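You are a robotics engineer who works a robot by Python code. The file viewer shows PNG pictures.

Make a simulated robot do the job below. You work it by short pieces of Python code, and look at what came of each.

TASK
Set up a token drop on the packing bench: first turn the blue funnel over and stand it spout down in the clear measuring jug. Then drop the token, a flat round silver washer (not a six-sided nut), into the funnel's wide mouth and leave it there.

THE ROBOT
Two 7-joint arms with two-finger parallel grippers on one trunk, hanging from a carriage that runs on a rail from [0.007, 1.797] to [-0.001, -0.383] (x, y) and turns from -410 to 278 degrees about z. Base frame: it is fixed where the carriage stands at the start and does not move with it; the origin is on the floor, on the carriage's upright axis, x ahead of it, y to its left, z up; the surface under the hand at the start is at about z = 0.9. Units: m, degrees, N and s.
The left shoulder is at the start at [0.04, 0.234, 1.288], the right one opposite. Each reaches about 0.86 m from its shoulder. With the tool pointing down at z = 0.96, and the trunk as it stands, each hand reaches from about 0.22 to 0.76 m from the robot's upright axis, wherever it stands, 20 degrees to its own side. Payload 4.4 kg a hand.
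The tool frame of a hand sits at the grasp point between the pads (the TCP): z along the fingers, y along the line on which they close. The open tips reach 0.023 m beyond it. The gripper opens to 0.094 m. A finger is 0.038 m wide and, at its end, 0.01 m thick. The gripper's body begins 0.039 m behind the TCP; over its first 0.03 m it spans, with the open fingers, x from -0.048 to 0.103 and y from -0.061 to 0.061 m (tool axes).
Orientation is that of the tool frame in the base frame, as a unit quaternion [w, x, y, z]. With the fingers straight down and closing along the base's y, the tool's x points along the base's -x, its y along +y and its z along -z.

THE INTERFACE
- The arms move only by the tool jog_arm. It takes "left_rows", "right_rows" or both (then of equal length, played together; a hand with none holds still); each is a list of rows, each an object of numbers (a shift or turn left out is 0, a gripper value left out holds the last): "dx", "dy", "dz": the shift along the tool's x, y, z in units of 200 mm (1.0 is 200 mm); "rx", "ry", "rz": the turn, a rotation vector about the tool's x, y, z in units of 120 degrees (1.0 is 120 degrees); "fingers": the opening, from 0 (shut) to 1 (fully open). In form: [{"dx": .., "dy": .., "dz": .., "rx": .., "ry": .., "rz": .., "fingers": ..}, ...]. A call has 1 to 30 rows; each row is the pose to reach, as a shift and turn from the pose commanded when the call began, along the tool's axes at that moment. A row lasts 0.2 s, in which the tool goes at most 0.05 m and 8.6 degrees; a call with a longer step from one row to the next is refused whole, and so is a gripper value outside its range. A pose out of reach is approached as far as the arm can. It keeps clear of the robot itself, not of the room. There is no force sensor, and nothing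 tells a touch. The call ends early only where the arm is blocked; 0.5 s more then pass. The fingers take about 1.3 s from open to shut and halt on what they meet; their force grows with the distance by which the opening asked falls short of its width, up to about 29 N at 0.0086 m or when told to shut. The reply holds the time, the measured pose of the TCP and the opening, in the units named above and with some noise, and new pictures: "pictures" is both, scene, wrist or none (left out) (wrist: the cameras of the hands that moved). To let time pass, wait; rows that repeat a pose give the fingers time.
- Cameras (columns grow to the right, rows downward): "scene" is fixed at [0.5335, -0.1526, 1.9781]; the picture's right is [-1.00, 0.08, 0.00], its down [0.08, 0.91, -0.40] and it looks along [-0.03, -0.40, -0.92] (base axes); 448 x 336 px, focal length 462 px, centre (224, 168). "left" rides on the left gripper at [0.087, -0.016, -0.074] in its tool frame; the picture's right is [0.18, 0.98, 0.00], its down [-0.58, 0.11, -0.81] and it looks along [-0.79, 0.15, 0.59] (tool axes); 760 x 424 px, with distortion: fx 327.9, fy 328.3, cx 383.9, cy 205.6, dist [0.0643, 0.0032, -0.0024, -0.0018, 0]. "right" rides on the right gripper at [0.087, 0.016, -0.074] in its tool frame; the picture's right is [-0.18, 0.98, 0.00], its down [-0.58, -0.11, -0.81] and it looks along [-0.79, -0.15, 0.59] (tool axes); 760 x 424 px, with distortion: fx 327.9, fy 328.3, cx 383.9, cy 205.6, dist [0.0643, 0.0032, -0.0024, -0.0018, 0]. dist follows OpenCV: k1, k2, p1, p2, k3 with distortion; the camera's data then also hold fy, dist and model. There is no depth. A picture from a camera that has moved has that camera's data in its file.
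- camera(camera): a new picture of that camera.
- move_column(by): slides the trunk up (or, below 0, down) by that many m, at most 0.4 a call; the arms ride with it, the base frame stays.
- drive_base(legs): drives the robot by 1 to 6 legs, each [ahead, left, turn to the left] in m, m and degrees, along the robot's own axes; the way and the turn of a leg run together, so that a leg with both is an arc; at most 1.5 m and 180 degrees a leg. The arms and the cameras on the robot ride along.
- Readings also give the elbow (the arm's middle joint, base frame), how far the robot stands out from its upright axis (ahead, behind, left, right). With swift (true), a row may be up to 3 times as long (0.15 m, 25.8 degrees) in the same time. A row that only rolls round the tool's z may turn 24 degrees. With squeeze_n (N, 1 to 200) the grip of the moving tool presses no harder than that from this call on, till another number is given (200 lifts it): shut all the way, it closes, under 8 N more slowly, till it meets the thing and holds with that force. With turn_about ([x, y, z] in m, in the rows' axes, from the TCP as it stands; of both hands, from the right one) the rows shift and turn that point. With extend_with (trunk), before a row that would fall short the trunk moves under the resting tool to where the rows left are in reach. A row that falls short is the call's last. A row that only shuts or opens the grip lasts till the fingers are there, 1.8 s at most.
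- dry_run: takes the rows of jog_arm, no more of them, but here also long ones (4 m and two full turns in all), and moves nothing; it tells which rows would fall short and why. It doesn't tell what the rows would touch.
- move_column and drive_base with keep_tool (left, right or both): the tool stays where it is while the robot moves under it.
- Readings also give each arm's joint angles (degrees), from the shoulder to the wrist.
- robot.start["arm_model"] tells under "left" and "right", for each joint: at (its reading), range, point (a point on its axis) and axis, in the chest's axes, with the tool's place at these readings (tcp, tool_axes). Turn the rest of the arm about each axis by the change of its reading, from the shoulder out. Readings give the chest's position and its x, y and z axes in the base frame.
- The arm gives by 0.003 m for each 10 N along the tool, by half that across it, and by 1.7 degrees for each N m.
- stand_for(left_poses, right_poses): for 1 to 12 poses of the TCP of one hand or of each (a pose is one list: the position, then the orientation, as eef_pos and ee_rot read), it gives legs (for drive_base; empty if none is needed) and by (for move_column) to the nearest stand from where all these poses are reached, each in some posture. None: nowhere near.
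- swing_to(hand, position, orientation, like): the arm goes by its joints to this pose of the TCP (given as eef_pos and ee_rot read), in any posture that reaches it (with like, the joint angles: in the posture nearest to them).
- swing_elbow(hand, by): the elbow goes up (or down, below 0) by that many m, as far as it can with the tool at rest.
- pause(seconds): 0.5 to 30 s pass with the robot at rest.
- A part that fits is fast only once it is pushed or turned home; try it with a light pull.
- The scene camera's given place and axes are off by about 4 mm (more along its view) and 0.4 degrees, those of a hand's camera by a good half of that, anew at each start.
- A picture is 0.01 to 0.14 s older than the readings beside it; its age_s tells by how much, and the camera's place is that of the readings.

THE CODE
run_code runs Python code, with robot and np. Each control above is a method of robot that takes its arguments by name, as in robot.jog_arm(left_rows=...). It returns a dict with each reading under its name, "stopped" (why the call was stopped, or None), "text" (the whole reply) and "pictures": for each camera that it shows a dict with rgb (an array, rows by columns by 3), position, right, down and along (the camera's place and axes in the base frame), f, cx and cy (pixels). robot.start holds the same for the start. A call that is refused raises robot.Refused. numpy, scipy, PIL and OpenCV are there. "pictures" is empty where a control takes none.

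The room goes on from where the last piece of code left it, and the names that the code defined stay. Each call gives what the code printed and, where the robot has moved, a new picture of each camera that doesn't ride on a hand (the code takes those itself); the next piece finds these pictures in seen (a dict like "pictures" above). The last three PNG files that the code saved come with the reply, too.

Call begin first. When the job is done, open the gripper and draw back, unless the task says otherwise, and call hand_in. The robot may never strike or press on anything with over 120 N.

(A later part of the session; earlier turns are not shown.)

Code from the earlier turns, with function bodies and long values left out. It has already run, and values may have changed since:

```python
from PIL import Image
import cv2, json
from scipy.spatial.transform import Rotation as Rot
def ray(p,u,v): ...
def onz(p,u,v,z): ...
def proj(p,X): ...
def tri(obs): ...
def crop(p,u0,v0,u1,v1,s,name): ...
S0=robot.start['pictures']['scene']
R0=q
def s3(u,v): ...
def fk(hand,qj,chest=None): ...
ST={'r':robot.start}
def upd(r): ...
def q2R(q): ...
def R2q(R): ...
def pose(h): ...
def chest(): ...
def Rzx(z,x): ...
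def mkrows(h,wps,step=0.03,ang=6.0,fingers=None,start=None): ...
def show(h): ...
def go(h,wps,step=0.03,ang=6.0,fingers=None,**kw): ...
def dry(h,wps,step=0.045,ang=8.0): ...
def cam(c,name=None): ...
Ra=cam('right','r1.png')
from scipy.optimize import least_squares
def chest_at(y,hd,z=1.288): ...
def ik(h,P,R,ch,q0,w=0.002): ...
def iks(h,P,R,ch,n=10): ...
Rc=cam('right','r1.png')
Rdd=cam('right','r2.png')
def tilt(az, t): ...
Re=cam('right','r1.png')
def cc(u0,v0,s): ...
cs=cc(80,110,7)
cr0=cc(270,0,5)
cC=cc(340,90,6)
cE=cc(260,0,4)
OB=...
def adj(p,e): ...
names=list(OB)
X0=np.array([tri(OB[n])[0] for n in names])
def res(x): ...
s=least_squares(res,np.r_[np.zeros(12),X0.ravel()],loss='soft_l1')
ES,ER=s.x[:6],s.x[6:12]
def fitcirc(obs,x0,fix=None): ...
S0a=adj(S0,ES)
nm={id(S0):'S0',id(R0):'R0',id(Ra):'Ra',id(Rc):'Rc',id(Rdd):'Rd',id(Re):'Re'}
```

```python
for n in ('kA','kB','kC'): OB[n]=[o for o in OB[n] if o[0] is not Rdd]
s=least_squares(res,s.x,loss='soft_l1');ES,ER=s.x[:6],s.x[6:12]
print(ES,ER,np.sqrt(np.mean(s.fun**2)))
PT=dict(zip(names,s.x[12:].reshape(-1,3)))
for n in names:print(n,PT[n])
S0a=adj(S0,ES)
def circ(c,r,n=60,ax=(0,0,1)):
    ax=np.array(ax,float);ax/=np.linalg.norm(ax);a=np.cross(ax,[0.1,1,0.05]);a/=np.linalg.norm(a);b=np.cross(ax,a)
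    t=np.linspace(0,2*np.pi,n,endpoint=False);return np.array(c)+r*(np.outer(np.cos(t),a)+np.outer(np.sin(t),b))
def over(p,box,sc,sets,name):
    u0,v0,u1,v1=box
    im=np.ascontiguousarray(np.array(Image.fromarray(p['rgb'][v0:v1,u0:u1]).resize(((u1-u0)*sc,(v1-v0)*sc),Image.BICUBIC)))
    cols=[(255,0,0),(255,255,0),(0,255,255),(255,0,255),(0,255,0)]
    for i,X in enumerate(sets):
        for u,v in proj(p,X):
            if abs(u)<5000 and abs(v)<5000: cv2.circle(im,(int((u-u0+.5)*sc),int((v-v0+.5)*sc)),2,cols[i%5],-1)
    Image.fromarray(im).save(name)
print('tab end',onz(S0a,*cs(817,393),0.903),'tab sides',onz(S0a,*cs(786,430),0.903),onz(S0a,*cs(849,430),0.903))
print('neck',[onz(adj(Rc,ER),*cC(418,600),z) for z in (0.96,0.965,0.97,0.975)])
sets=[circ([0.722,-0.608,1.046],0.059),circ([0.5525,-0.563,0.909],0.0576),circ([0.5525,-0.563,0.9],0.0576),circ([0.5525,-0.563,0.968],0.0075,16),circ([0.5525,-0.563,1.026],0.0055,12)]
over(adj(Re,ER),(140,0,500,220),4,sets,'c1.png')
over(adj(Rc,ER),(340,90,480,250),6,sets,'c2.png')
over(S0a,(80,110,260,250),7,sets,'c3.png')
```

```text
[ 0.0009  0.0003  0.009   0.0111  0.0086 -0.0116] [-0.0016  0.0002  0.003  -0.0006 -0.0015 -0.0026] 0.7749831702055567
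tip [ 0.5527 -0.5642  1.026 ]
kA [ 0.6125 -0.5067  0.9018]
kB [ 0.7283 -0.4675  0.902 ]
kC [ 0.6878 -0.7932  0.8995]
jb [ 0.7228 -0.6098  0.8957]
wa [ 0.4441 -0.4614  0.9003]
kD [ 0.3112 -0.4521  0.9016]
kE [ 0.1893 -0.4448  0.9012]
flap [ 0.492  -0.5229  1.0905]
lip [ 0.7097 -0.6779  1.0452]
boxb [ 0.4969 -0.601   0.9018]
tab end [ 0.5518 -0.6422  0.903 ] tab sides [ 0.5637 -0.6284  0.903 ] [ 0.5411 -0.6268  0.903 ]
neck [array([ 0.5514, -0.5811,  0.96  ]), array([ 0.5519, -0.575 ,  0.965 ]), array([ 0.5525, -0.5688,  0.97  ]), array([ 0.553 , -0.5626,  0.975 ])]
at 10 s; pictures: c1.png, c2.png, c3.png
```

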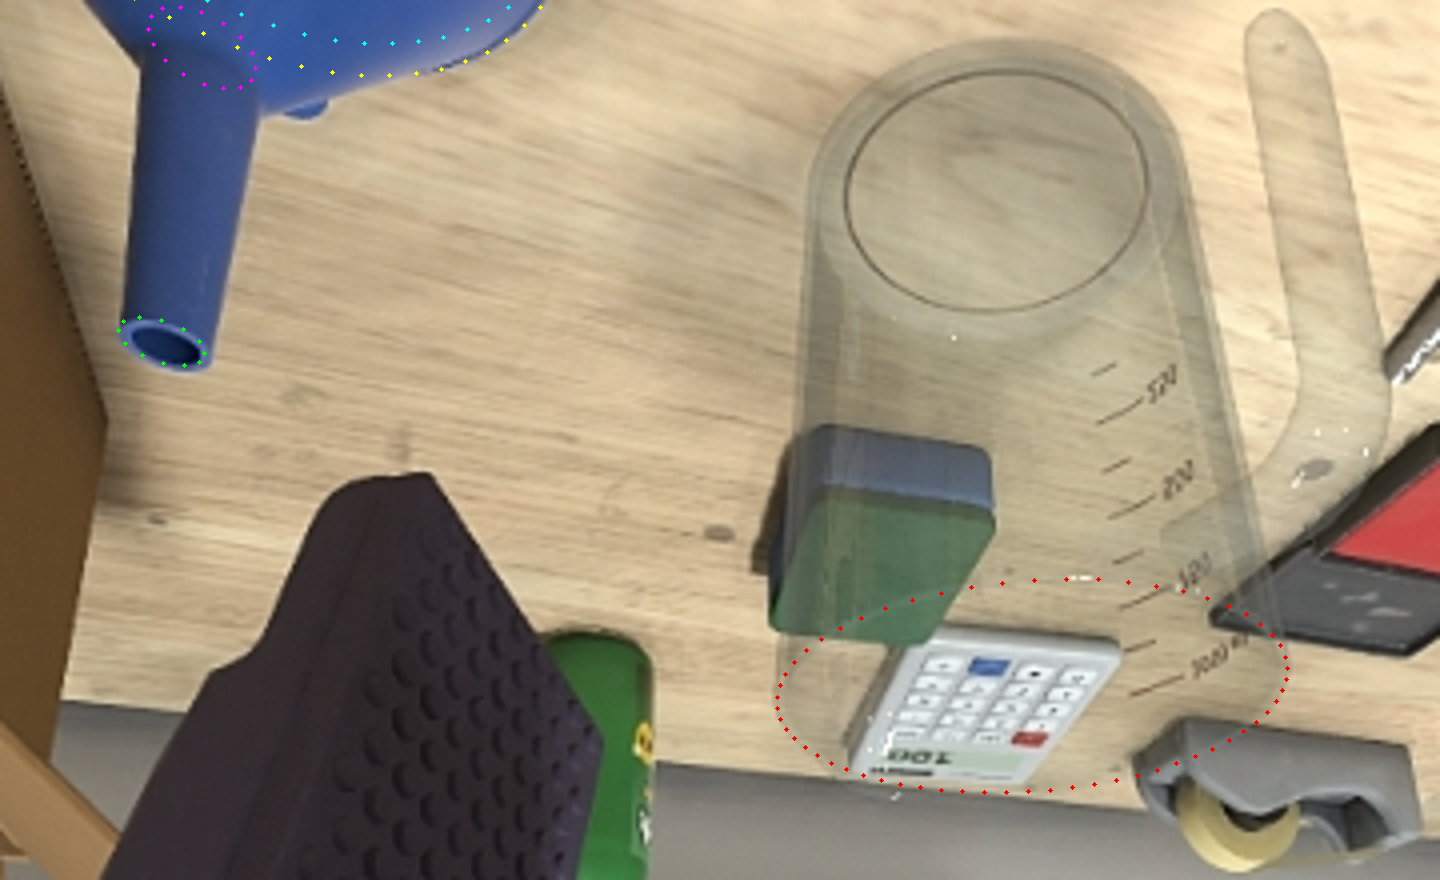

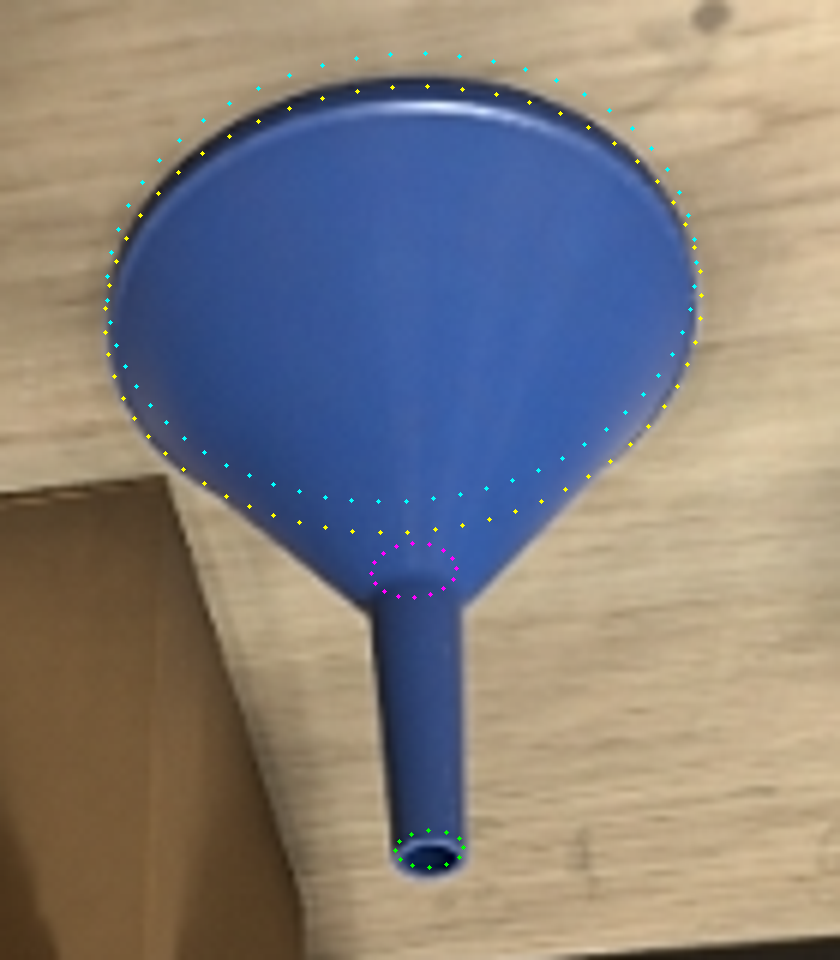

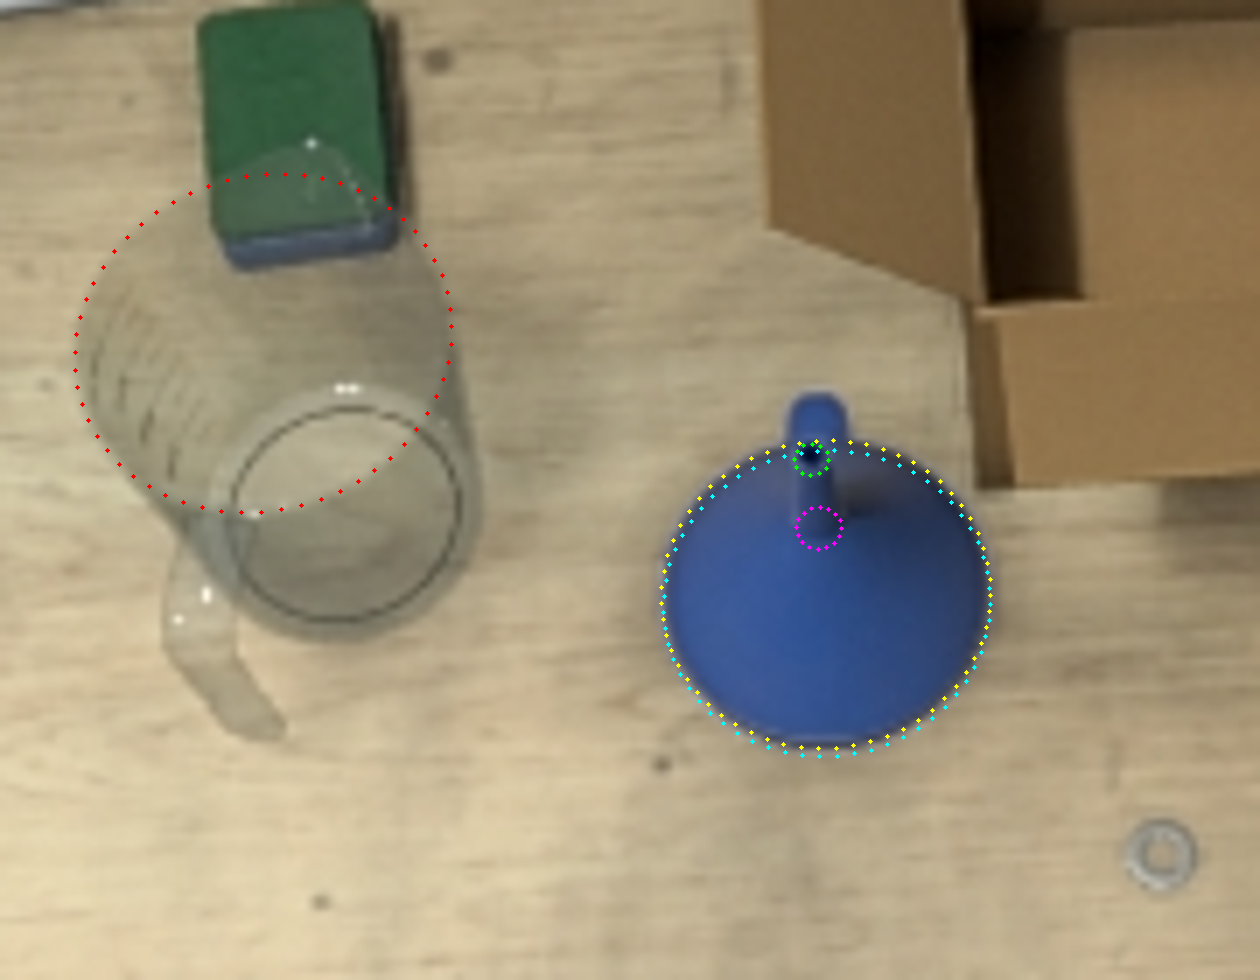

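```python
print('side flap corners',onz(S0a,570/3-1/3,428/3-1/3,1.09),onz(S0a,560/3-1/3,217/3-1/3,1.09))
def hz(az,pitch,x): # tool toward azimuth, pitched down
    a,p=np.radians(az),np.radians(pitch);return Rzx([np.cos(a)*np.cos(p),np.sin(a)*np.cos(p),-np.sin(p)],x)
for y,hd,z in [(0,0,1.288),(0.05,10,1.288)]:
    ch=chest_at(y,hd,z);print(y,hd,z)
    print(' R1');iks('right',[0.5527,-0.56,1.0],hz(-90,10,[0,0,1]),ch,12)
ch=chest_at(0,0,1.288)
print('R hand up');iks('right',[0.45,-0.05,1.1],hz(90,0,[0,0,1]),ch,8)
print('R hand flipped');iks('right',[0.45,-0.05,1.1],hz(90,0,[0,0,-1]),ch,8)
print('L hand');iks('left',[0.45,0.04,1.2],hz(-90,0,[1,0,0]),ch,8)
ch=chest_at(-0.25,-45,1.288)
print('L place');iks('left',[0.672,-0.538,1.05],hz(-55,0,[0.819,0.574,0]),ch,8);
```

```text
side flap corners [ 0.5595 -0.6126  1.09  ] [ 0.5586 -0.7948  1.09  ]
0 0 1.288
 R1
   m19 [35. -4. 37. 74. 85. 59. 71.] [ 0.28 -0.23  1.  ]
   m8 [ 48. -15.  64.  74.  56.  41.  79.] [ 0.33 -0.17  1.05]
   m7 [  75.   49. -111.   74. -157.  106.  129.] [ 0.3  -0.5   1.21]
   m6 [  47.   48.  -62.   74.  -10. -109.  -73.] [ 0.25 -0.49  1.11]
0.05 10 1.288
 R1
   m31 [29.  8. 44. 78. 97. 58. 66.] [ 0.29 -0.21  0.98]
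   m23 [ 77.   0. 118.  78. -40.  25. 143.] [ 0.44 -0.14  1.19]
   m21 [46. -2. 71. 78. 68. 36. 70.] [ 0.36 -0.14  1.03]
   m19 [ 66.  -4. 101.  78.   7.  21. 109.] [ 0.42 -0.12  1.13]
R hand up
   m33 [ 35.  39. -49. 111. -54.  40. -70.] [ 0.23 -0.45  1.05]
   m33 [ 27.  32. -36. 111. -66.  49. -62.] [ 0.21 -0.41  1.01]
   m28 [ 16.   5.  -8. 111.  92. -80. 126.] [ 0.17 -0.26  0.94]
   m9 [ 52.  46. -73. 111. 155. -29.  87.] [ 0.27 -0.48  1.12]
R hand flipped
   m33 [ 68.  47. -94. 111.   6.  27.  60.] [ 0.3  -0.49  1.18]
   m33 [ 38.  41. -53. 111. -49.  37. 106.] [ 0.24 -0.46  1.06]
   m33 [ 33.  37. -46. 111. -57.  42. 112.] [ 0.23 -0.44  1.04]
   m22 [ 15.  -1.  -3. 111.  88. -88. -54.] [ 0.17 -0.22  0.93]
L hand
   m27 [  96.   46. -113.  117.   38.   26.  -46.] [0.32 0.48 1.3 ]
   m27 [ 60.  46. -68. 117. -37.  26.  21.] [0.29 0.48 1.16]
   m27 [ 53.  43. -58. 117. -50.  31.  31.] [0.28 0.47 1.12]
   m27 [ 57.  45. -64. 117. -42.  27.  25.] [0.29 0.48 1.15]
L place
   m54 [ 65.  48. -92.  90. -44. -40.  32.] [ 0.55 -0.1   1.17]
   m54 [ 42.  44. -56.  90. -39. -27.   7.] [ 0.51 -0.09  1.08]
   m50 [ 25.  27. -22.  90.  -2. -18. -55.] [ 0.43 -0.12  0.99]
   m21 [  23.   -2.   13.   90.   42.  -32. -135.] [ 0.31 -0.24  0.96]
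at 10 s; pictures: none, as the robot has not moved
```

```python
go('right',[([0.58,-0.38,1.2],Rzx([0,0,-1],[-0.6,0.8,0])),([0.45,-0.38,1.30],Rzx([0,0,-1],[-1,0.3,0]))],step=0.04,ang=8)
go('left',[([0.48,0.10,1.22],Rzx([0,0,-1],[-0.2,-1,0]))],step=0.04,ang=8)
La=cam('left','l1.png')
```

```text
right P [ 0.4502 -0.3839  1.2979] z [ 0.004  -0.0006 -1.    ] x [-0.9573  0.2889 -0.004 ] w 0.0939 q [-28.4, 121.7, 37.9, 107.0, 117.9, -86.7, 50.7] elb [0.1659, -0.5415, 1.4637] chest [-0.0004, 0.0, 1.2888]
left P [0.4773 0.1004 1.2199] z [ 0.0044  0.001  -1.    ] x [-0.1942 -0.981  -0.0018] w 0.0939 q [98.0, 31.9, -84.9, 107.2, 99.0, -96.8, 154.8] elb [0.3681, 0.4059, 1.3338] chest [-0.0005, -0.0001, 1.2888]
at 15 s; pictures: scene, l1.png
```

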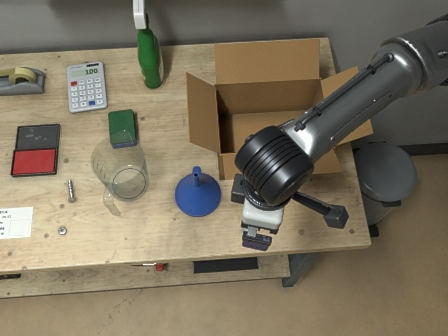

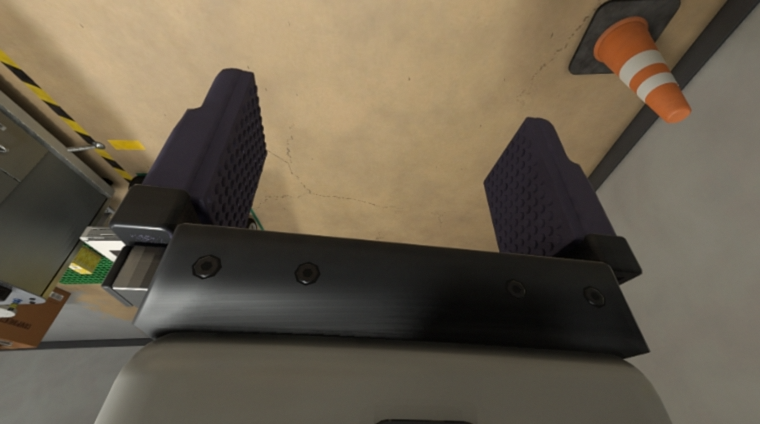

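```python
r=upd(robot.drive_base(legs=[[0,0.4,0]]));print(r['robot x, y, heading'])
r=upd(robot.swing_to(hand='left',position=[0.42,0.4+0.27,1.22],orientation=R2q(hz(-75,0,[1,0,0])),like=[60,46,-68,117,-37,26,21]));show('left')
r=upd(robot.swing_to(hand='right',position=[0.55,0.4-0.40,1.08],orientation=R2q(hz(-80,10,[0,0,1])),like=[35,-4,37,85,85,65,71]));show('right')
print(r['text'])
```

```text
[0.0023, 0.4026, 0.2]
left P [0.4204 0.6709 1.22  ] z [ 0.258  -0.9661  0.    ] x [0.9661 0.258  0.    ] w 0.0939 q [57.1, 83.1, -67.2, 122.9, -0.2, 36.2, -10.4] elb [0.1062, 1.0085, 1.259] chest [0.0025, 0.4045, 1.2891]
right P [0.5505 0.0002 1.0802] z [ 0.1713 -0.9697 -0.1741] x [ 0.031  -0.1713  0.9847] w 0.0939 q [103.5, 32.2, -143.5, 96.9, 51.5, -110.7, -31.3] elb [0.3678, -0.0117, 1.3404] chest [0.0025, 0.4044, 1.2891]
time: 28.0
left_eef_pos: [0.4207, 0.6707, 1.22]
left_ee_rot: [0.701, 0.701, 0.092, 0.092]
left_grip_width: 0.0939
left_joint angles: [59.7, 83.1, -69.9, 122.8, 0.4, 36.2, -10.9]
left_elbow: [0.1098, 1.0092, 1.2608]
right_eef_pos: [0.5505, 0.0002, 1.0802]
right_ee_rot: [0.413, 0.587, -0.492, 0.492]
right_grip_width: 0.0939
right_joint angles: [103.5, 32.2, -143.5, 96.9, 51.5, -110.7, -31.3]
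right_elbow: [0.3678, -0.0117, 1.3404]
trunk travel left (down, up): [-0.425, 0.345]
robot x, y, heading: [0.0023, 0.403, 0.2]
stands out: [0.607, 0.094, 0.675, 0.502]
chest position: [0.0025, 0.4044, 1.2891]
chest axes: [[1.0, 0.0038, 0.0], [-0.0038, 1.0, 0.0], [0.0, 0.0, 1.0]]
at 28 s; pictures: scene
```

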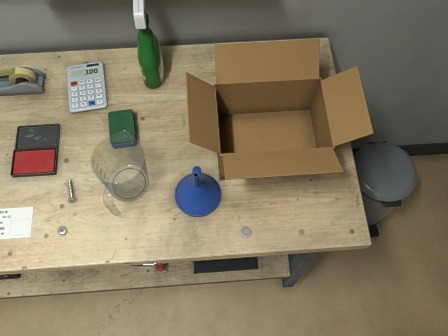

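```python
off=np.array([0,0.404,0])
G=np.array([0.5527,-0.562,1.0])
dry('right',[(off+[0.56,-0.45,1.0],hz(-90,10,[0,0,1])),(off+G,None)])
ch=chest_at(0,0,1.288)
for P in ([0.56,-0.45,1.0],[0.56,-0.45,1.1],[0.56,-0.35,1.1]):
    print(P);iks('right',P,hz(-90,10,[0,0,1]),ch,12)
```

```text
6 every row is in reach
[0.56, -0.45, 1.0]
   m25 [ 28.   2.   7.  78. 100.  86.  73.] [ 0.24 -0.25  0.97]
   m12 [  29.   18.  -16.   78.  -59. -103. -100.] [ 0.24 -0.34  0.99]
   m4 [  86.   35. -131.   78. -135.  111.  144.] [ 0.36 -0.43  1.25]
   m3 [  92.   29. -144.   78.   56. -105.  -30.] [ 0.38 -0.4   1.27]
[0.56, -0.45, 1.1]
   m12 [  36.  -11.   23.   88.  -94.  -73. -123.] [ 0.28 -0.17  1.01]
   m3 [ 105.   34. -144.   88.   56. -110.  -36.] [ 0.36 -0.43  1.35]
   m3 [ 103.   35. -141.   88. -126.  112.  143.] [ 0.35 -0.43  1.34]
   m3 [105. -20. 144.  88. 122. -49. -35.] [ 0.39 -0.12  1.36]
[0.56, -0.35, 1.1]
   m12 [ 33.   1.  -8.  89. 100. 103.  61.] [ 0.27 -0.24  0.99]
   m5 [  34.  -18.   15.   89. -100.  -81. -119.] [ 0.26 -0.12  1.01]
   m3 [  34.  -20.   17.   89. -102.  -79. -119.] [ 0.26 -0.11  1.01]
   m3 [ 34. -20.  17.  89.  78.  79.  61.] [ 0.26 -0.11  1.01]
at 28 s; pictures: scene
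```

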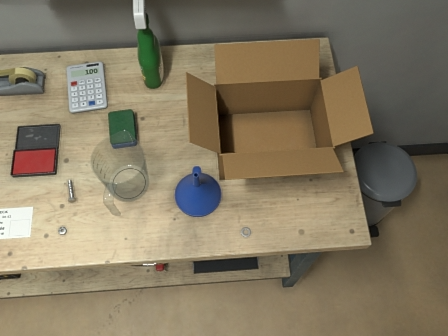

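```python
for y,hd in [(0.05,15),(0.1,20),(0.1,30),(0.05,30)]:
    ch=chest_at(y,hd,1.288);print(y,hd)
    qq=np.array([35,10,50,80,90,55,68.])
    for P in ([0.5527,-0.562,1.0],[0.56,-0.45,1.0],[0.56,-0.42,1.1]):
        q1,e,el=ik('right',np.array(P),hz(-90,10,[0,0,1]),ch,qq);print('  ',q1.round(0),round(e,4),el.round(2))
```

```text
0.05 15
   [29.  8. 55. 81. 95. 53. 63.] 0.0 [ 0.31 -0.19  0.98]
   [29. -4. 48. 89. 87. 60. 65.] 0.0 [ 0.29 -0.11  0.97]
   [ 35.  -7.  45. 101.  88.  62.  50.] 0.0 [ 0.32 -0.08  0.99]
0.1 20
   [ 27.  17.  62.  77. 100.  49.  62.] 0.0 [ 0.32 -0.17  0.98]
   [27.  4. 57. 89. 94. 56. 62.] 0.0 [ 0.31 -0.09  0.96]
   [ 33.   2.  53. 101.  96.  60.  46.] 0.0 [ 0.34 -0.07  0.99]
0.1 30
   [ 19.  21.  74.  81. 106.  48.  59.] 0.0 [ 0.33 -0.17  0.97]
   [ 22.   8.  68.  93. 100.  55.  58.] 0.0 [ 0.32 -0.08  0.95]
   [ 28.   8.  63. 106. 103.  60.  41.] 0.0 [ 0.35 -0.06  0.97]
0.05 30
   [ 20.  15.  72.  88. 104.  51.  58.] 0.0 [ 0.33 -0.18  0.96]
   [23.  3. 65. 98. 96. 57. 59.] 0.0 [ 0.31 -0.1   0.95]
   [ 30.   2.  60. 110.  97.  61.  43.] 0.0 [ 0.34 -0.07  0.97]
at 28 s; pictures: none, as the robot has not moved
```

```python
r=upd(robot.drive_base(legs=[[0,0,20]]));print(r['robot x, y, heading'])
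r=upd(robot.swing_to(hand='right',position=[0.56,-0.40+0.3,1.08],orientation=R2q(hz(-90,10,[0,0,1])),like=[32,2,53,99,96,60,48]));show('right')
```

```text
[0.0015, 0.4024, 20.4]
Traceback (most recent call last):
  File "code16", line 3, in <module>
    r=upd(robot.swing_to(hand='right',position=[0.56,-0.40+0.3,1.08],orientation=R2q(hz(-90,10,[0,0,1])),like=[32,2,53,99,96,60,48]));show('right')
          ~~~~~~~~~~~~~~^^^^^^^^^^^^^^^^^^^^^^^^^^^^^^^^^^^^^^^^^^^^^^^^^^^^^^^^^^^^^^^^^^^^^^^^^^^^^^^^^^^^^^^^^^^^^^^^^^^^^^^^^^^^
Refused: it found no way there; nothing moved
at 30 s; pictures: scene
```

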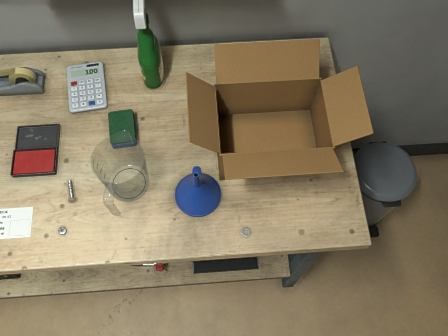

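```python
def swq(h,qj):
    P,R,pts=fk(h,qj,chest());print('target',P,R[:,2],'elbow',pts[3])
    r=upd(robot.swing_to(hand=h,position=[float(v) for v in P],orientation=R2q(R),like=[float(v) for v in qj]));show(h);return r
try:
    swq('right',[55,25,-60,95,65,-30,0])
    swq('right',[30,15,0,95,85,25,35])
    r=upd(robot.swing_to(hand='right',position=[0.56,-0.40+0.3,1.08],orientation=R2q(hz(-90,10,[0,0,1])),like=[32,2,53,99,96,60,48]));show('right')
except robot.Refused as e: print(e)
```

```text
target [0.5614 0.6382 1.1219] [ 0.1479  0.9512 -0.2708] elbow [0.4449 0.177  1.102 ]
right P [0.5613 0.6384 1.1224] z [ 0.1475  0.9509 -0.272 ] x [-0.1493 -0.2504 -0.9566] w 0.0939 q [64.5, 28.7, -73.7, 95.2, 63.5, -20.9, 11.1] elb [0.4686, 0.1654, 1.1517] chest [0.0022, 0.405, 1.2884]
target [0.74   0.2607 1.2558] [ 0.7582 -0.1194  0.641 ] elbow [0.3503 0.1812 0.9907]
right P [0.7406 0.2604 1.2553] z [ 0.7562 -0.1185  0.6435] x [-0.2198  0.8803  0.4204] w 0.0939 q [47.6, 48.0, -49.9, 94.7, 112.8, 65.8, 44.5] elb [0.4105, 0.0285, 1.1202] chest [0.003, 0.4052, 1.289]
right P [ 0.5602 -0.0996  1.0801] z [-0.0013 -0.985  -0.1723] x [ 0.0029 -0.1723  0.985 ] w 0.0939 q [52.7, -9.9, 77.8, 100.9, 72.1, 33.6, 53.3] elb [0.3902, 0.3372, 1.0668] chest [0.0031, 0.4052, 1.2889]
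at 40 s; pictures: scene
```

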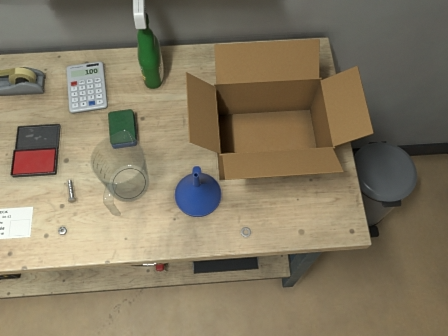

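```python
def drive_to(y,hd=None):
    x0,y0,h0=ST['r']['robot x, y, heading'];dy=y-y0;a=np.radians(h0)
    legs=[]
    if abs(dy)>0.005: legs.append([float(dy*np.sin(a)),float(dy*np.cos(a)),0])
    if hd is not None: legs.append([0,0,float(hd-h0)])
    r=upd(robot.drive_base(legs=legs));print(r['robot x, y, heading']);return r
drive_to(0.1);show('right')
go('right',[([0.555,-0.44,1.005],hz(-90,10,[0,0,1]))],step=0.025)
Rf=cam('right','r1.png')
```

```text
[-0.0006, 0.1014, 20.1]
right P [ 0.5564 -0.4037  1.079 ] z [-0.004  -0.9845 -0.1753] x [-0.0004 -0.1753  0.9845] w 0.0939 q [52.7, -9.9, 77.8, 101.0, 72.1, 33.6, 53.3] elb [0.3885, 0.0338, 1.0655] chest [0.0, 0.1046, 1.2904]
right P [ 0.5533 -0.44    1.0053] z [-0.006  -0.9848 -0.1734] x [-0.0005 -0.1734  0.9849] w 0.0939 q [44.5, -4.5, 78.9, 90.9, 71.8, 34.4, 64.9] elb [0.371, -0.0122, 1.0281] chest [0.0001, 0.1043, 1.2904]
at 43 s; pictures: scene, r1.png
```

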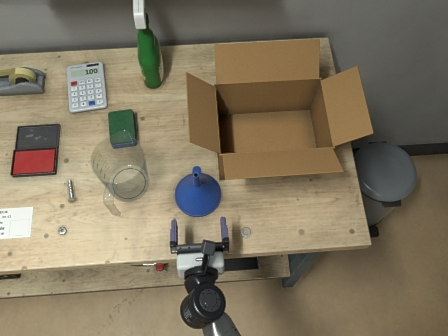

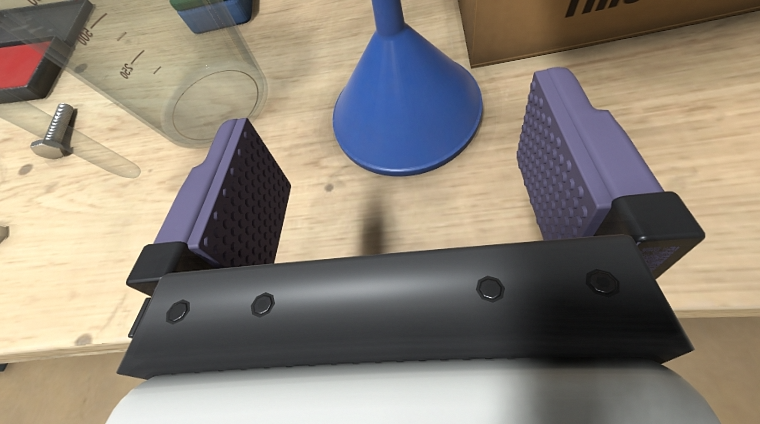

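```python
RG=hz(-90,10,[0,0,1])
go('right',[([0.5535,-0.51,1.002],RG)],step=0.015,fingers=0.55)
Rg=cam('right','r1.png')
sets=[circ([0.5527,-0.564,0.909],0.057),circ([0.5527,-0.564,0.9],0.057),circ([0.5527,-0.564,0.974],0.008,16),circ([0.5527,-0.564,1.026],0.006,12)]
over(adj(Rg,ER),(240,0,560,270),4,sets,'c1.png')
over(adj(Rf,ER),(300,0,520,200),4,sets,'c2.png')
```

```text
right P [ 0.5528 -0.51    1.0011] z [-0.0022 -0.9845 -0.1753] x [ 0.0018 -0.1753  0.9845] w 0.0513 q [44.3, 4.9, 81.7, 83.3, 74.9, 30.8, 63.2] elb [0.3851, -0.0677, 1.0277] chest [-0.0001, 0.1043, 1.2904]
at 45 s; pictures: scene, r1.png, c1.png, c2.png
```

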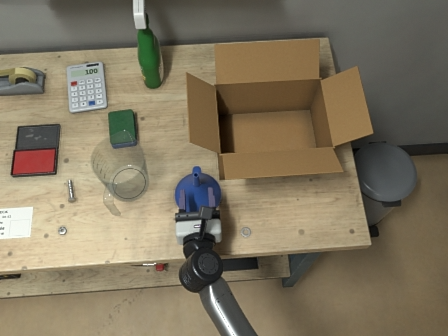

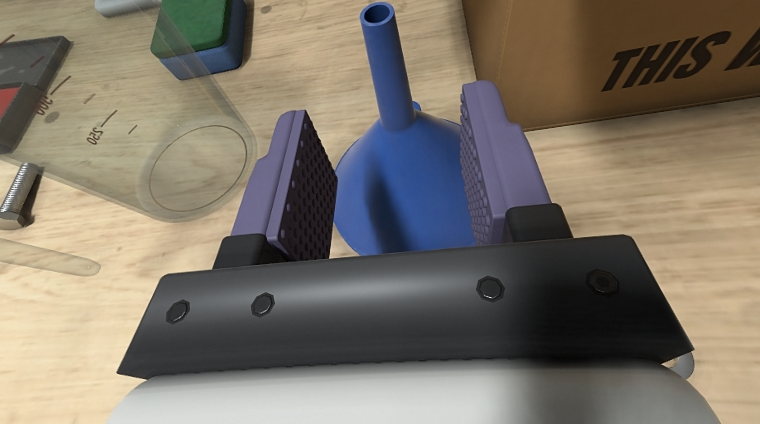

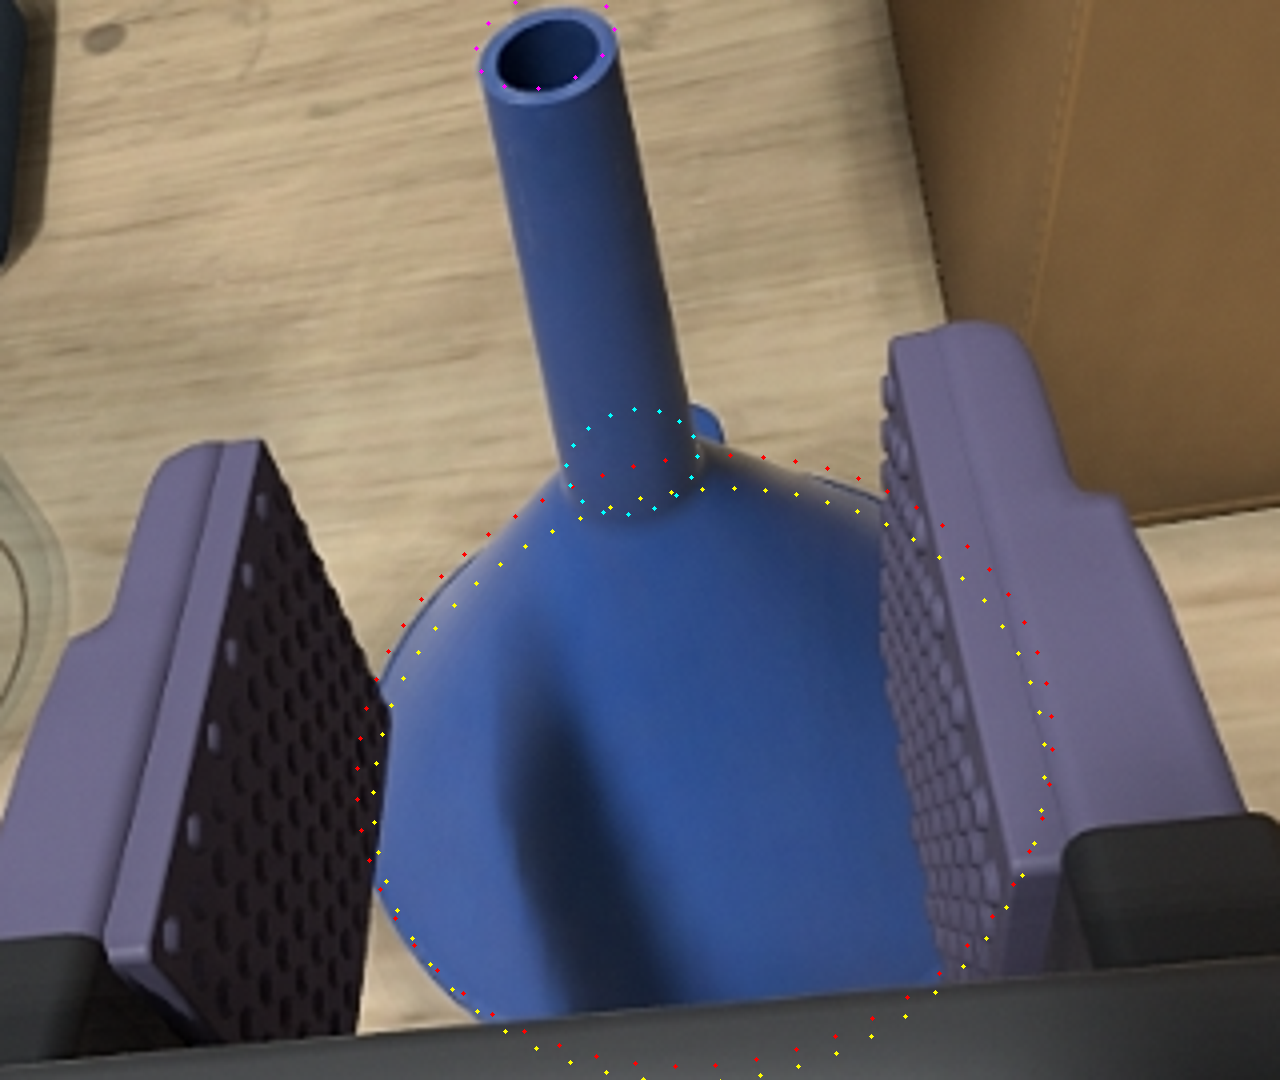

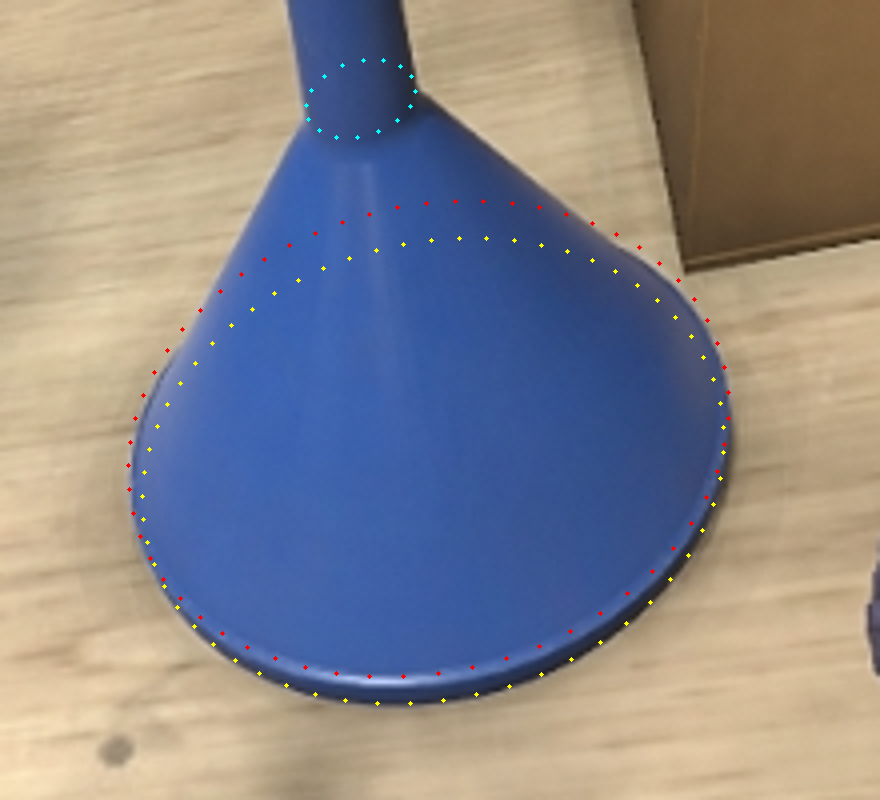

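```python
go('right',[([0.5530,-0.562,1.001],RG)],step=0.012)
Rh=cam('right','r1.png')
r=upd(robot.jog_arm(right_rows=[dict(fingers=0.26)]))
r=upd(robot.jog_arm(right_rows=[dict(fingers=0),dict(fingers=0),dict(fingers=0)],squeeze_n=24));show('right')
Ri=cam('right','r2.png')
```

```text
right P [ 0.5537 -0.5633  1.0027] z [ 0.0056 -0.9848 -0.1734] x [ 0.0045 -0.1734  0.9848] w 0.0513 q [43.9, 12.2, 83.2, 76.7, 76.4, 28.8, 62.6] elb [0.3939, -0.1174, 1.03] chest [-0.0001, 0.1043, 1.2904]
right P [ 0.5538 -0.5635  1.003 ] z [ 0.0036 -0.9852 -0.1714] x [ 0.0043 -0.1714  0.9852] w 0.0171 q [43.9, 12.2, 83.1, 76.6, 76.4, 28.8, 62.7] elb [0.3939, -0.1174, 1.03] chest [0.0, 0.1042, 1.2904]
at 49 s; pictures: scene, r1.png, r2.png
```

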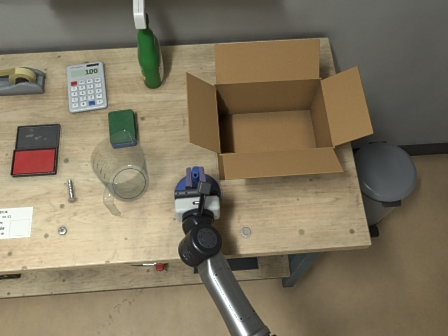

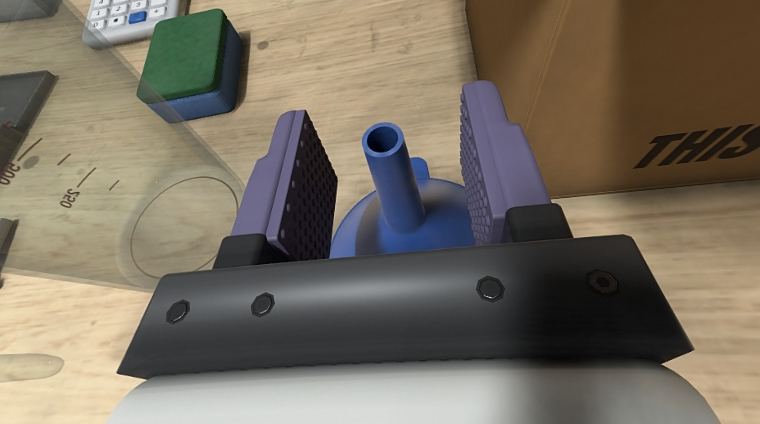

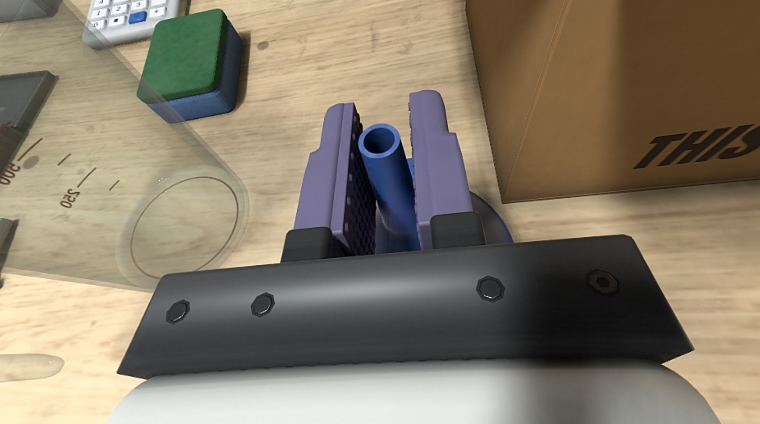

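```python
Pg,Rg_=pose('right')
go('right',[([0.556,-0.56,1.02],RG),([0.575,-0.50,1.03],RG),([0.58,-0.42,1.05],RG),([0.58,-0.41,1.12],RG)],step=0.015)
Rj=cam('right','r1.png')
```

```text
right P [ 0.58   -0.4086  1.1205] z [-0.0015 -0.9852 -0.1714] x [-0.0062 -0.1714  0.9852] w 0.0171 q [56.4, -7.4, 74.7, 98.8, 71.7, 35.8, 49.9] elb [0.4075, 0.0233, 1.0867] chest [0.0002, 0.1041, 1.2904]
at 53 s; pictures: scene, r1.png
```

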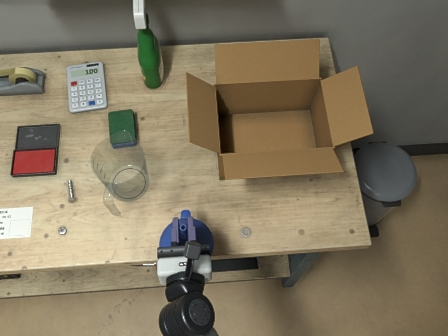

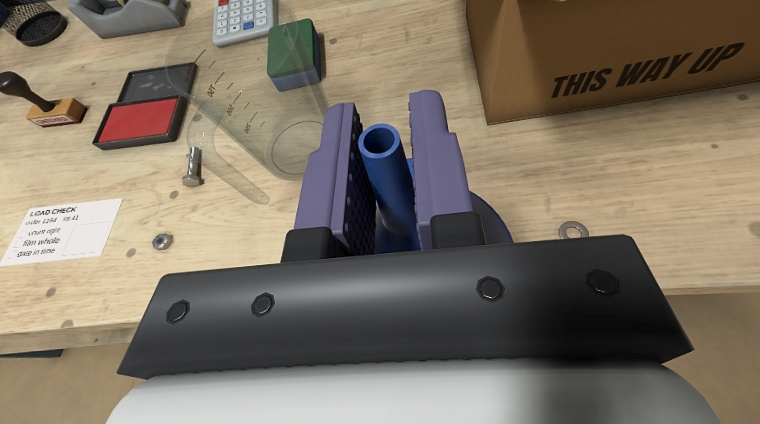

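```python
# funnel frame: origin at mouth centre, x toward tab, z from spout to mouth
RF0=np.stack([[0,-1,0],np.cross([0,0,-1],[0,-1,0]),[0,0,-1]],1).astype(float); PF0=np.array([0.5535,-0.564,0.900])
F_R=(Rg_.T@(PF0-Pg),Rg_.T@RF0)
print(F_R)
def funnel(h,F):
    P,R=pose(h);return P+R@F[0],R@F[1]
def rel(x,y,z):
    cp,cR=chest();v=cR@np.array([x,y,0])+cp;v[2]=z;return v
HD=ST['r']['robot x, y, heading'][2]
w=[(rel(0.55,-0.55,1.15),hz(HD-60,10,[0,0,1])),(rel(0.62,-0.32,1.15),hz(HD,10,[0,0,1])),(rel(0.58,-0.15,1.15),hz(HD+45,10,[0,0,1])),(rel(0.50,-0.06,1.15),hz(HD+80,10,[0,0,1]))]
d=dry('right',w)
if 'every row' in d['text']:
    go('right',w[:2],step=0.03,ang=5)
    go('right',w[2:],step=0.03,ang=5)
    print(ST['r']['text'])
    cam('right','r1.png');Lb=cam('left','l1.png')
```

```text
(array([-0.1014, -0.0001,  0.0181]), array([[ 0.1714, -0.0043, -0.9852],
       [ 0.0043,  1.    , -0.0036],
       [ 0.9852, -0.0036,  0.1714]]))
26 right hand would fall short: row 19, 20, 21, 22, 23, 24, 25, 26 (row 19: joint 2, 3 at its end (1 is at the shoulder); short by 0.031 m and 7.0 degrees; another posture of the arm reaches the last pose; with extend_with the robot looks for a place from which the rows are in reach)
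at 53 s; pictures: scene
```

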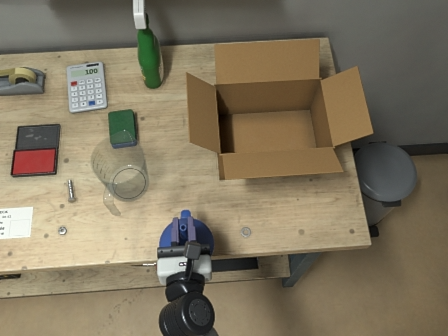

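```python
go('right',w[:1],step=0.03,ang=5)
r=upd(robot.swing_elbow(hand='right',by=-0.15));show('right')
d=dry('right',w[1:])
```

```text
right P [ 0.7059 -0.2232  1.15  ] z [ 0.7564 -0.6294 -0.1779] x [ 0.1348 -0.1162  0.984 ] w 0.0171 q [47.4, -17.3, 53.7, 104.9, 137.1, 36.1, -8.2] elb [0.3529, 0.0783, 1.0539] chest [-0.0001, 0.1042, 1.2902]
right P [ 0.7059 -0.2232  1.1501] z [ 0.7548 -0.6314 -0.1779] x [ 0.1346 -0.1163  0.9841] w 0.0171 q [28.2, 7.5, 22.7, 104.9, 137.1, 61.2, 26.4] elb [0.3277, -0.0917, 0.9773] chest [0.0, 0.1046, 1.2904]
19 right hand would fall short: row 5, 6, 7, 8, 9, 10, 11, 12, 13, 14, 15, 16, 17, 18, 19 (row 5: joint 5 at its end (1 is at the shoulder); short by 0.032 m and 8.0 degrees; another posture of the arm reaches the last pose; with extend_with the robot looks for a place from which the rows are in reach)
at 57 s; pictures: scene
```

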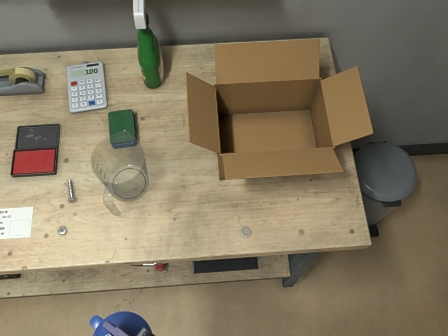

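```python
def Rfun(az,up=True): # funnel orientation: tab toward az, mouth up
    a=np.radians(az);x=np.array([np.cos(a),np.sin(a),0]);z=np.array([0,0,1. if up else -1.]);return np.stack([x,np.cross(z,x),z],1)
def tool_for(F,PF,RF):
    R=RF@F[1].T;return PF-R@F[0],R
PFh=rel(0.50,-0.04,1.22);RFh=Rfun(HD+80)
Pt,Rt=tool_for(F_R,PFh,RFh)
q0=np.array(ST['r']['right_joint angles'])
qA,e,el=ik('right',Pt,Rt,chest(),[33,37,-46,111,-57,42,112]);print(qA.round(0),e,el,Pt)
path=[fk('right',q0+(qA-q0)*t,chest())[:2] for t in np.linspace(0,1,15)[1:]]
for P,R in path[1::2]:print(P,R[:,2],(P+R@F_R[0]))
d=dry('right',path,step=0.15,ang=30)
```

```text
[ 30.  30. -40. 105. -55.  36. 106.] 1.4041255979597015e-06 [ 0.3533 -0.195   1.0124] [0.4838 0.2382 1.117 ]
[ 0.6852 -0.2052  1.2253] [ 0.6188 -0.7559  0.2139] [ 0.7016 -0.2425  1.1307]
[ 0.6544 -0.1496  1.2937] [ 0.4444 -0.6449  0.6219] [ 0.6848 -0.2216  1.2266]
[ 0.6154 -0.0627  1.3346] [ 0.2472 -0.3281  0.9117] [ 0.654  -0.1552  1.3108]
[0.5732 0.0382 1.3335] [0.0551 0.0987 0.9936] [ 0.6119 -0.0538  1.3588]
[0.5339 0.1321 1.2888] [-0.0966  0.5146  0.852 ] [0.5648 0.061  1.3566]
[0.5032 0.2016 1.2108] [-0.1764  0.8202  0.5443] [0.5201 0.1645 1.3054]
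[0.4838 0.2382 1.117 ] [-0.1692  0.9706  0.1714] [0.4834 0.2386 1.22  ]
14 right hand would fall short: row 14 (row 14: the arm would meet the robot's body; short by 0.025 m and 175.0 degrees; another posture of the arm reaches the last pose; with extend_with the robot looks for a place from which the rows are in reach)
at 57 s; pictures: scene
```

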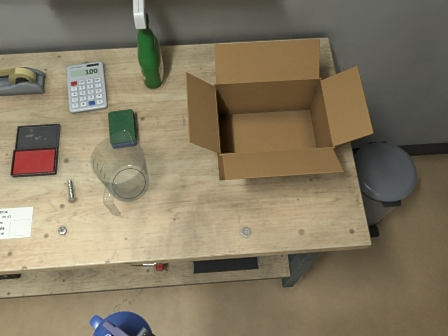

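```python
for part in (path[:7],path[7:]):
    d=dry('right',part,step=0.03,ang=7)
    if 'every row' not in d['text']: break
    go('right',part,step=0.03,ang=7)
print(funnel('right',F_R));show('left')
Rk=cam('right','r1.png');Lb=cam('left','l1.png')
```

```text
14 every row is in reach
right P [ 0.5922 -0.0134  1.3378] z [ 0.1435 -0.115   0.9829] x [-0.3714  0.9144  0.1612] w 0.0171 q [30.9, 27.5, -17.3, 105.3, 52.8, 55.7, 58.1] elb [0.3617, -0.1852, 1.0136] chest [-0.0001, 0.1041, 1.2903]
14 every row is in reach
right P [0.4851 0.2394 1.1177] z [-0.1702  0.9701  0.1732] x [-0.0318  0.1702 -0.9849] w 0.0171 q [52.4, 41.7, -72.5, 104.7, 1.4, 23.7, 61.6] elb [0.4223, -0.2324, 1.115] chest [0.0, 0.1042, 1.2903]
(array([0.4853, 0.2398, 1.2207]), array([[-0.1774, -0.9841,  0.0058],
       [ 0.9841, -0.1774, -0.0008],
       [ 0.0018,  0.0055,  1.    ]]))
left P [0.3031 0.4957 1.2185] z [ 0.571  -0.821  -0.0018] x [ 0.821   0.571  -0.0009] w 0.0939 q [59.7, 83.1, -69.9, 122.9, 0.4, 36.1, -10.8] elb [-0.1036, 0.7068, 1.2605] chest [0.0, 0.1042, 1.2903]
at 63 s; pictures: scene, r1.png, l1.png
```

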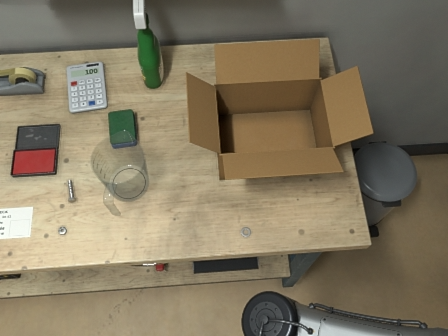

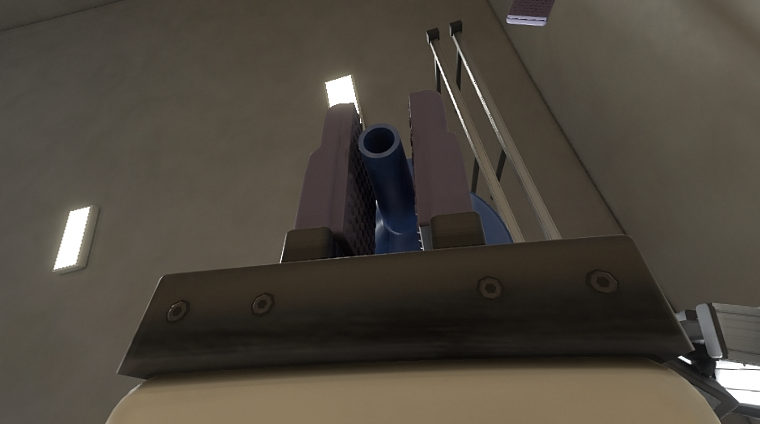

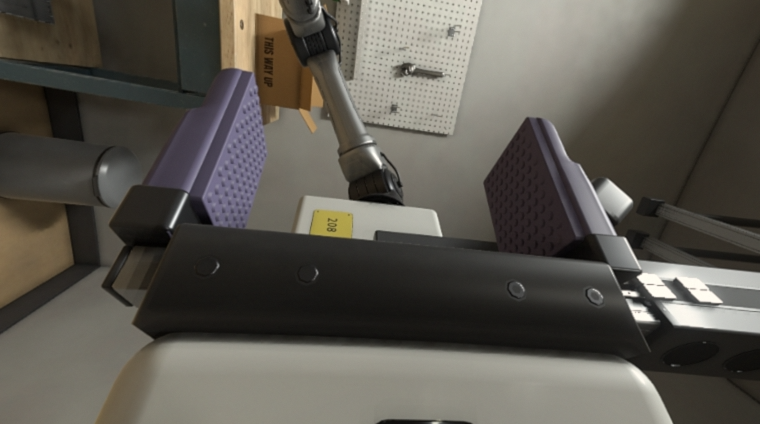

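```python
PF,RF=funnel('right',F_R)
RL=Rzx(-RF[:,0],-RF[:,1])
print(RL)
def Lp(r_,z,lat=0): return PF+RF[:,0]*r_+RF[:,2]*z+RF[:,1]*lat
w=[(Lp(0.17,0.06),RL),(Lp(0.135,0.07,0.02),RL)]
d=dry('left',w)
go('left',w,step=0.025,ang=5)
Lc=cam('left','l1.png')
go('left',[(Lp(0.125,0.0),RL)],step=0.02)
Ld=cam('left','l2.png')
def fsets(PF,RF):
    tab=[[0.057,0.011,0],[0.068,0.011,0],[0.076,0.008,0],[0.079,0,0],[0.076,-0.008,0],[0.068,-0.011,0],[0.057,-0.011,0]]
    return [circ(PF,0.057,60,RF[:,2]),PF+np.array(tab)@RF.T,circ(PF-RF[:,2]*0.074,0.008,12,RF[:,2]),circ(PF-RF[:,2]*0.125,0.006,12,RF[:,2])]
over(Ld,(150,0,560,250),3,fsets(PF,RF),'c1.png')
```

```text
[[ 0.9841  0.0058  0.1774]
 [ 0.1774 -0.0008 -0.9841]
 [-0.0055  1.     -0.0018]]
6 every row is in reach
left P [0.4438 0.3682 1.2928] z [ 0.176  -0.9844 -0.0046] x [ 0.9844  0.1761 -0.0039] w 0.0939 q [79.4, 47.6, -74.5, 100.9, -13.7, 48.6, 12.1] elb [0.1232, 0.6725, 1.2463] chest [0.0002, 0.1045, 1.289]
left P [0.4619 0.3639 1.22  ] z [ 0.176  -0.9844 -0.0018] x [ 0.9844  0.176  -0.0041] w 0.0939 q [72.1, 44.2, -75.0, 96.2, -15.6, 50.1, 5.0] elb [0.1385, 0.6585, 1.208] chest [0.0003, 0.1045, 1.289]
at 67 s; pictures: scene, l1.png, l2.png, c1.png
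```

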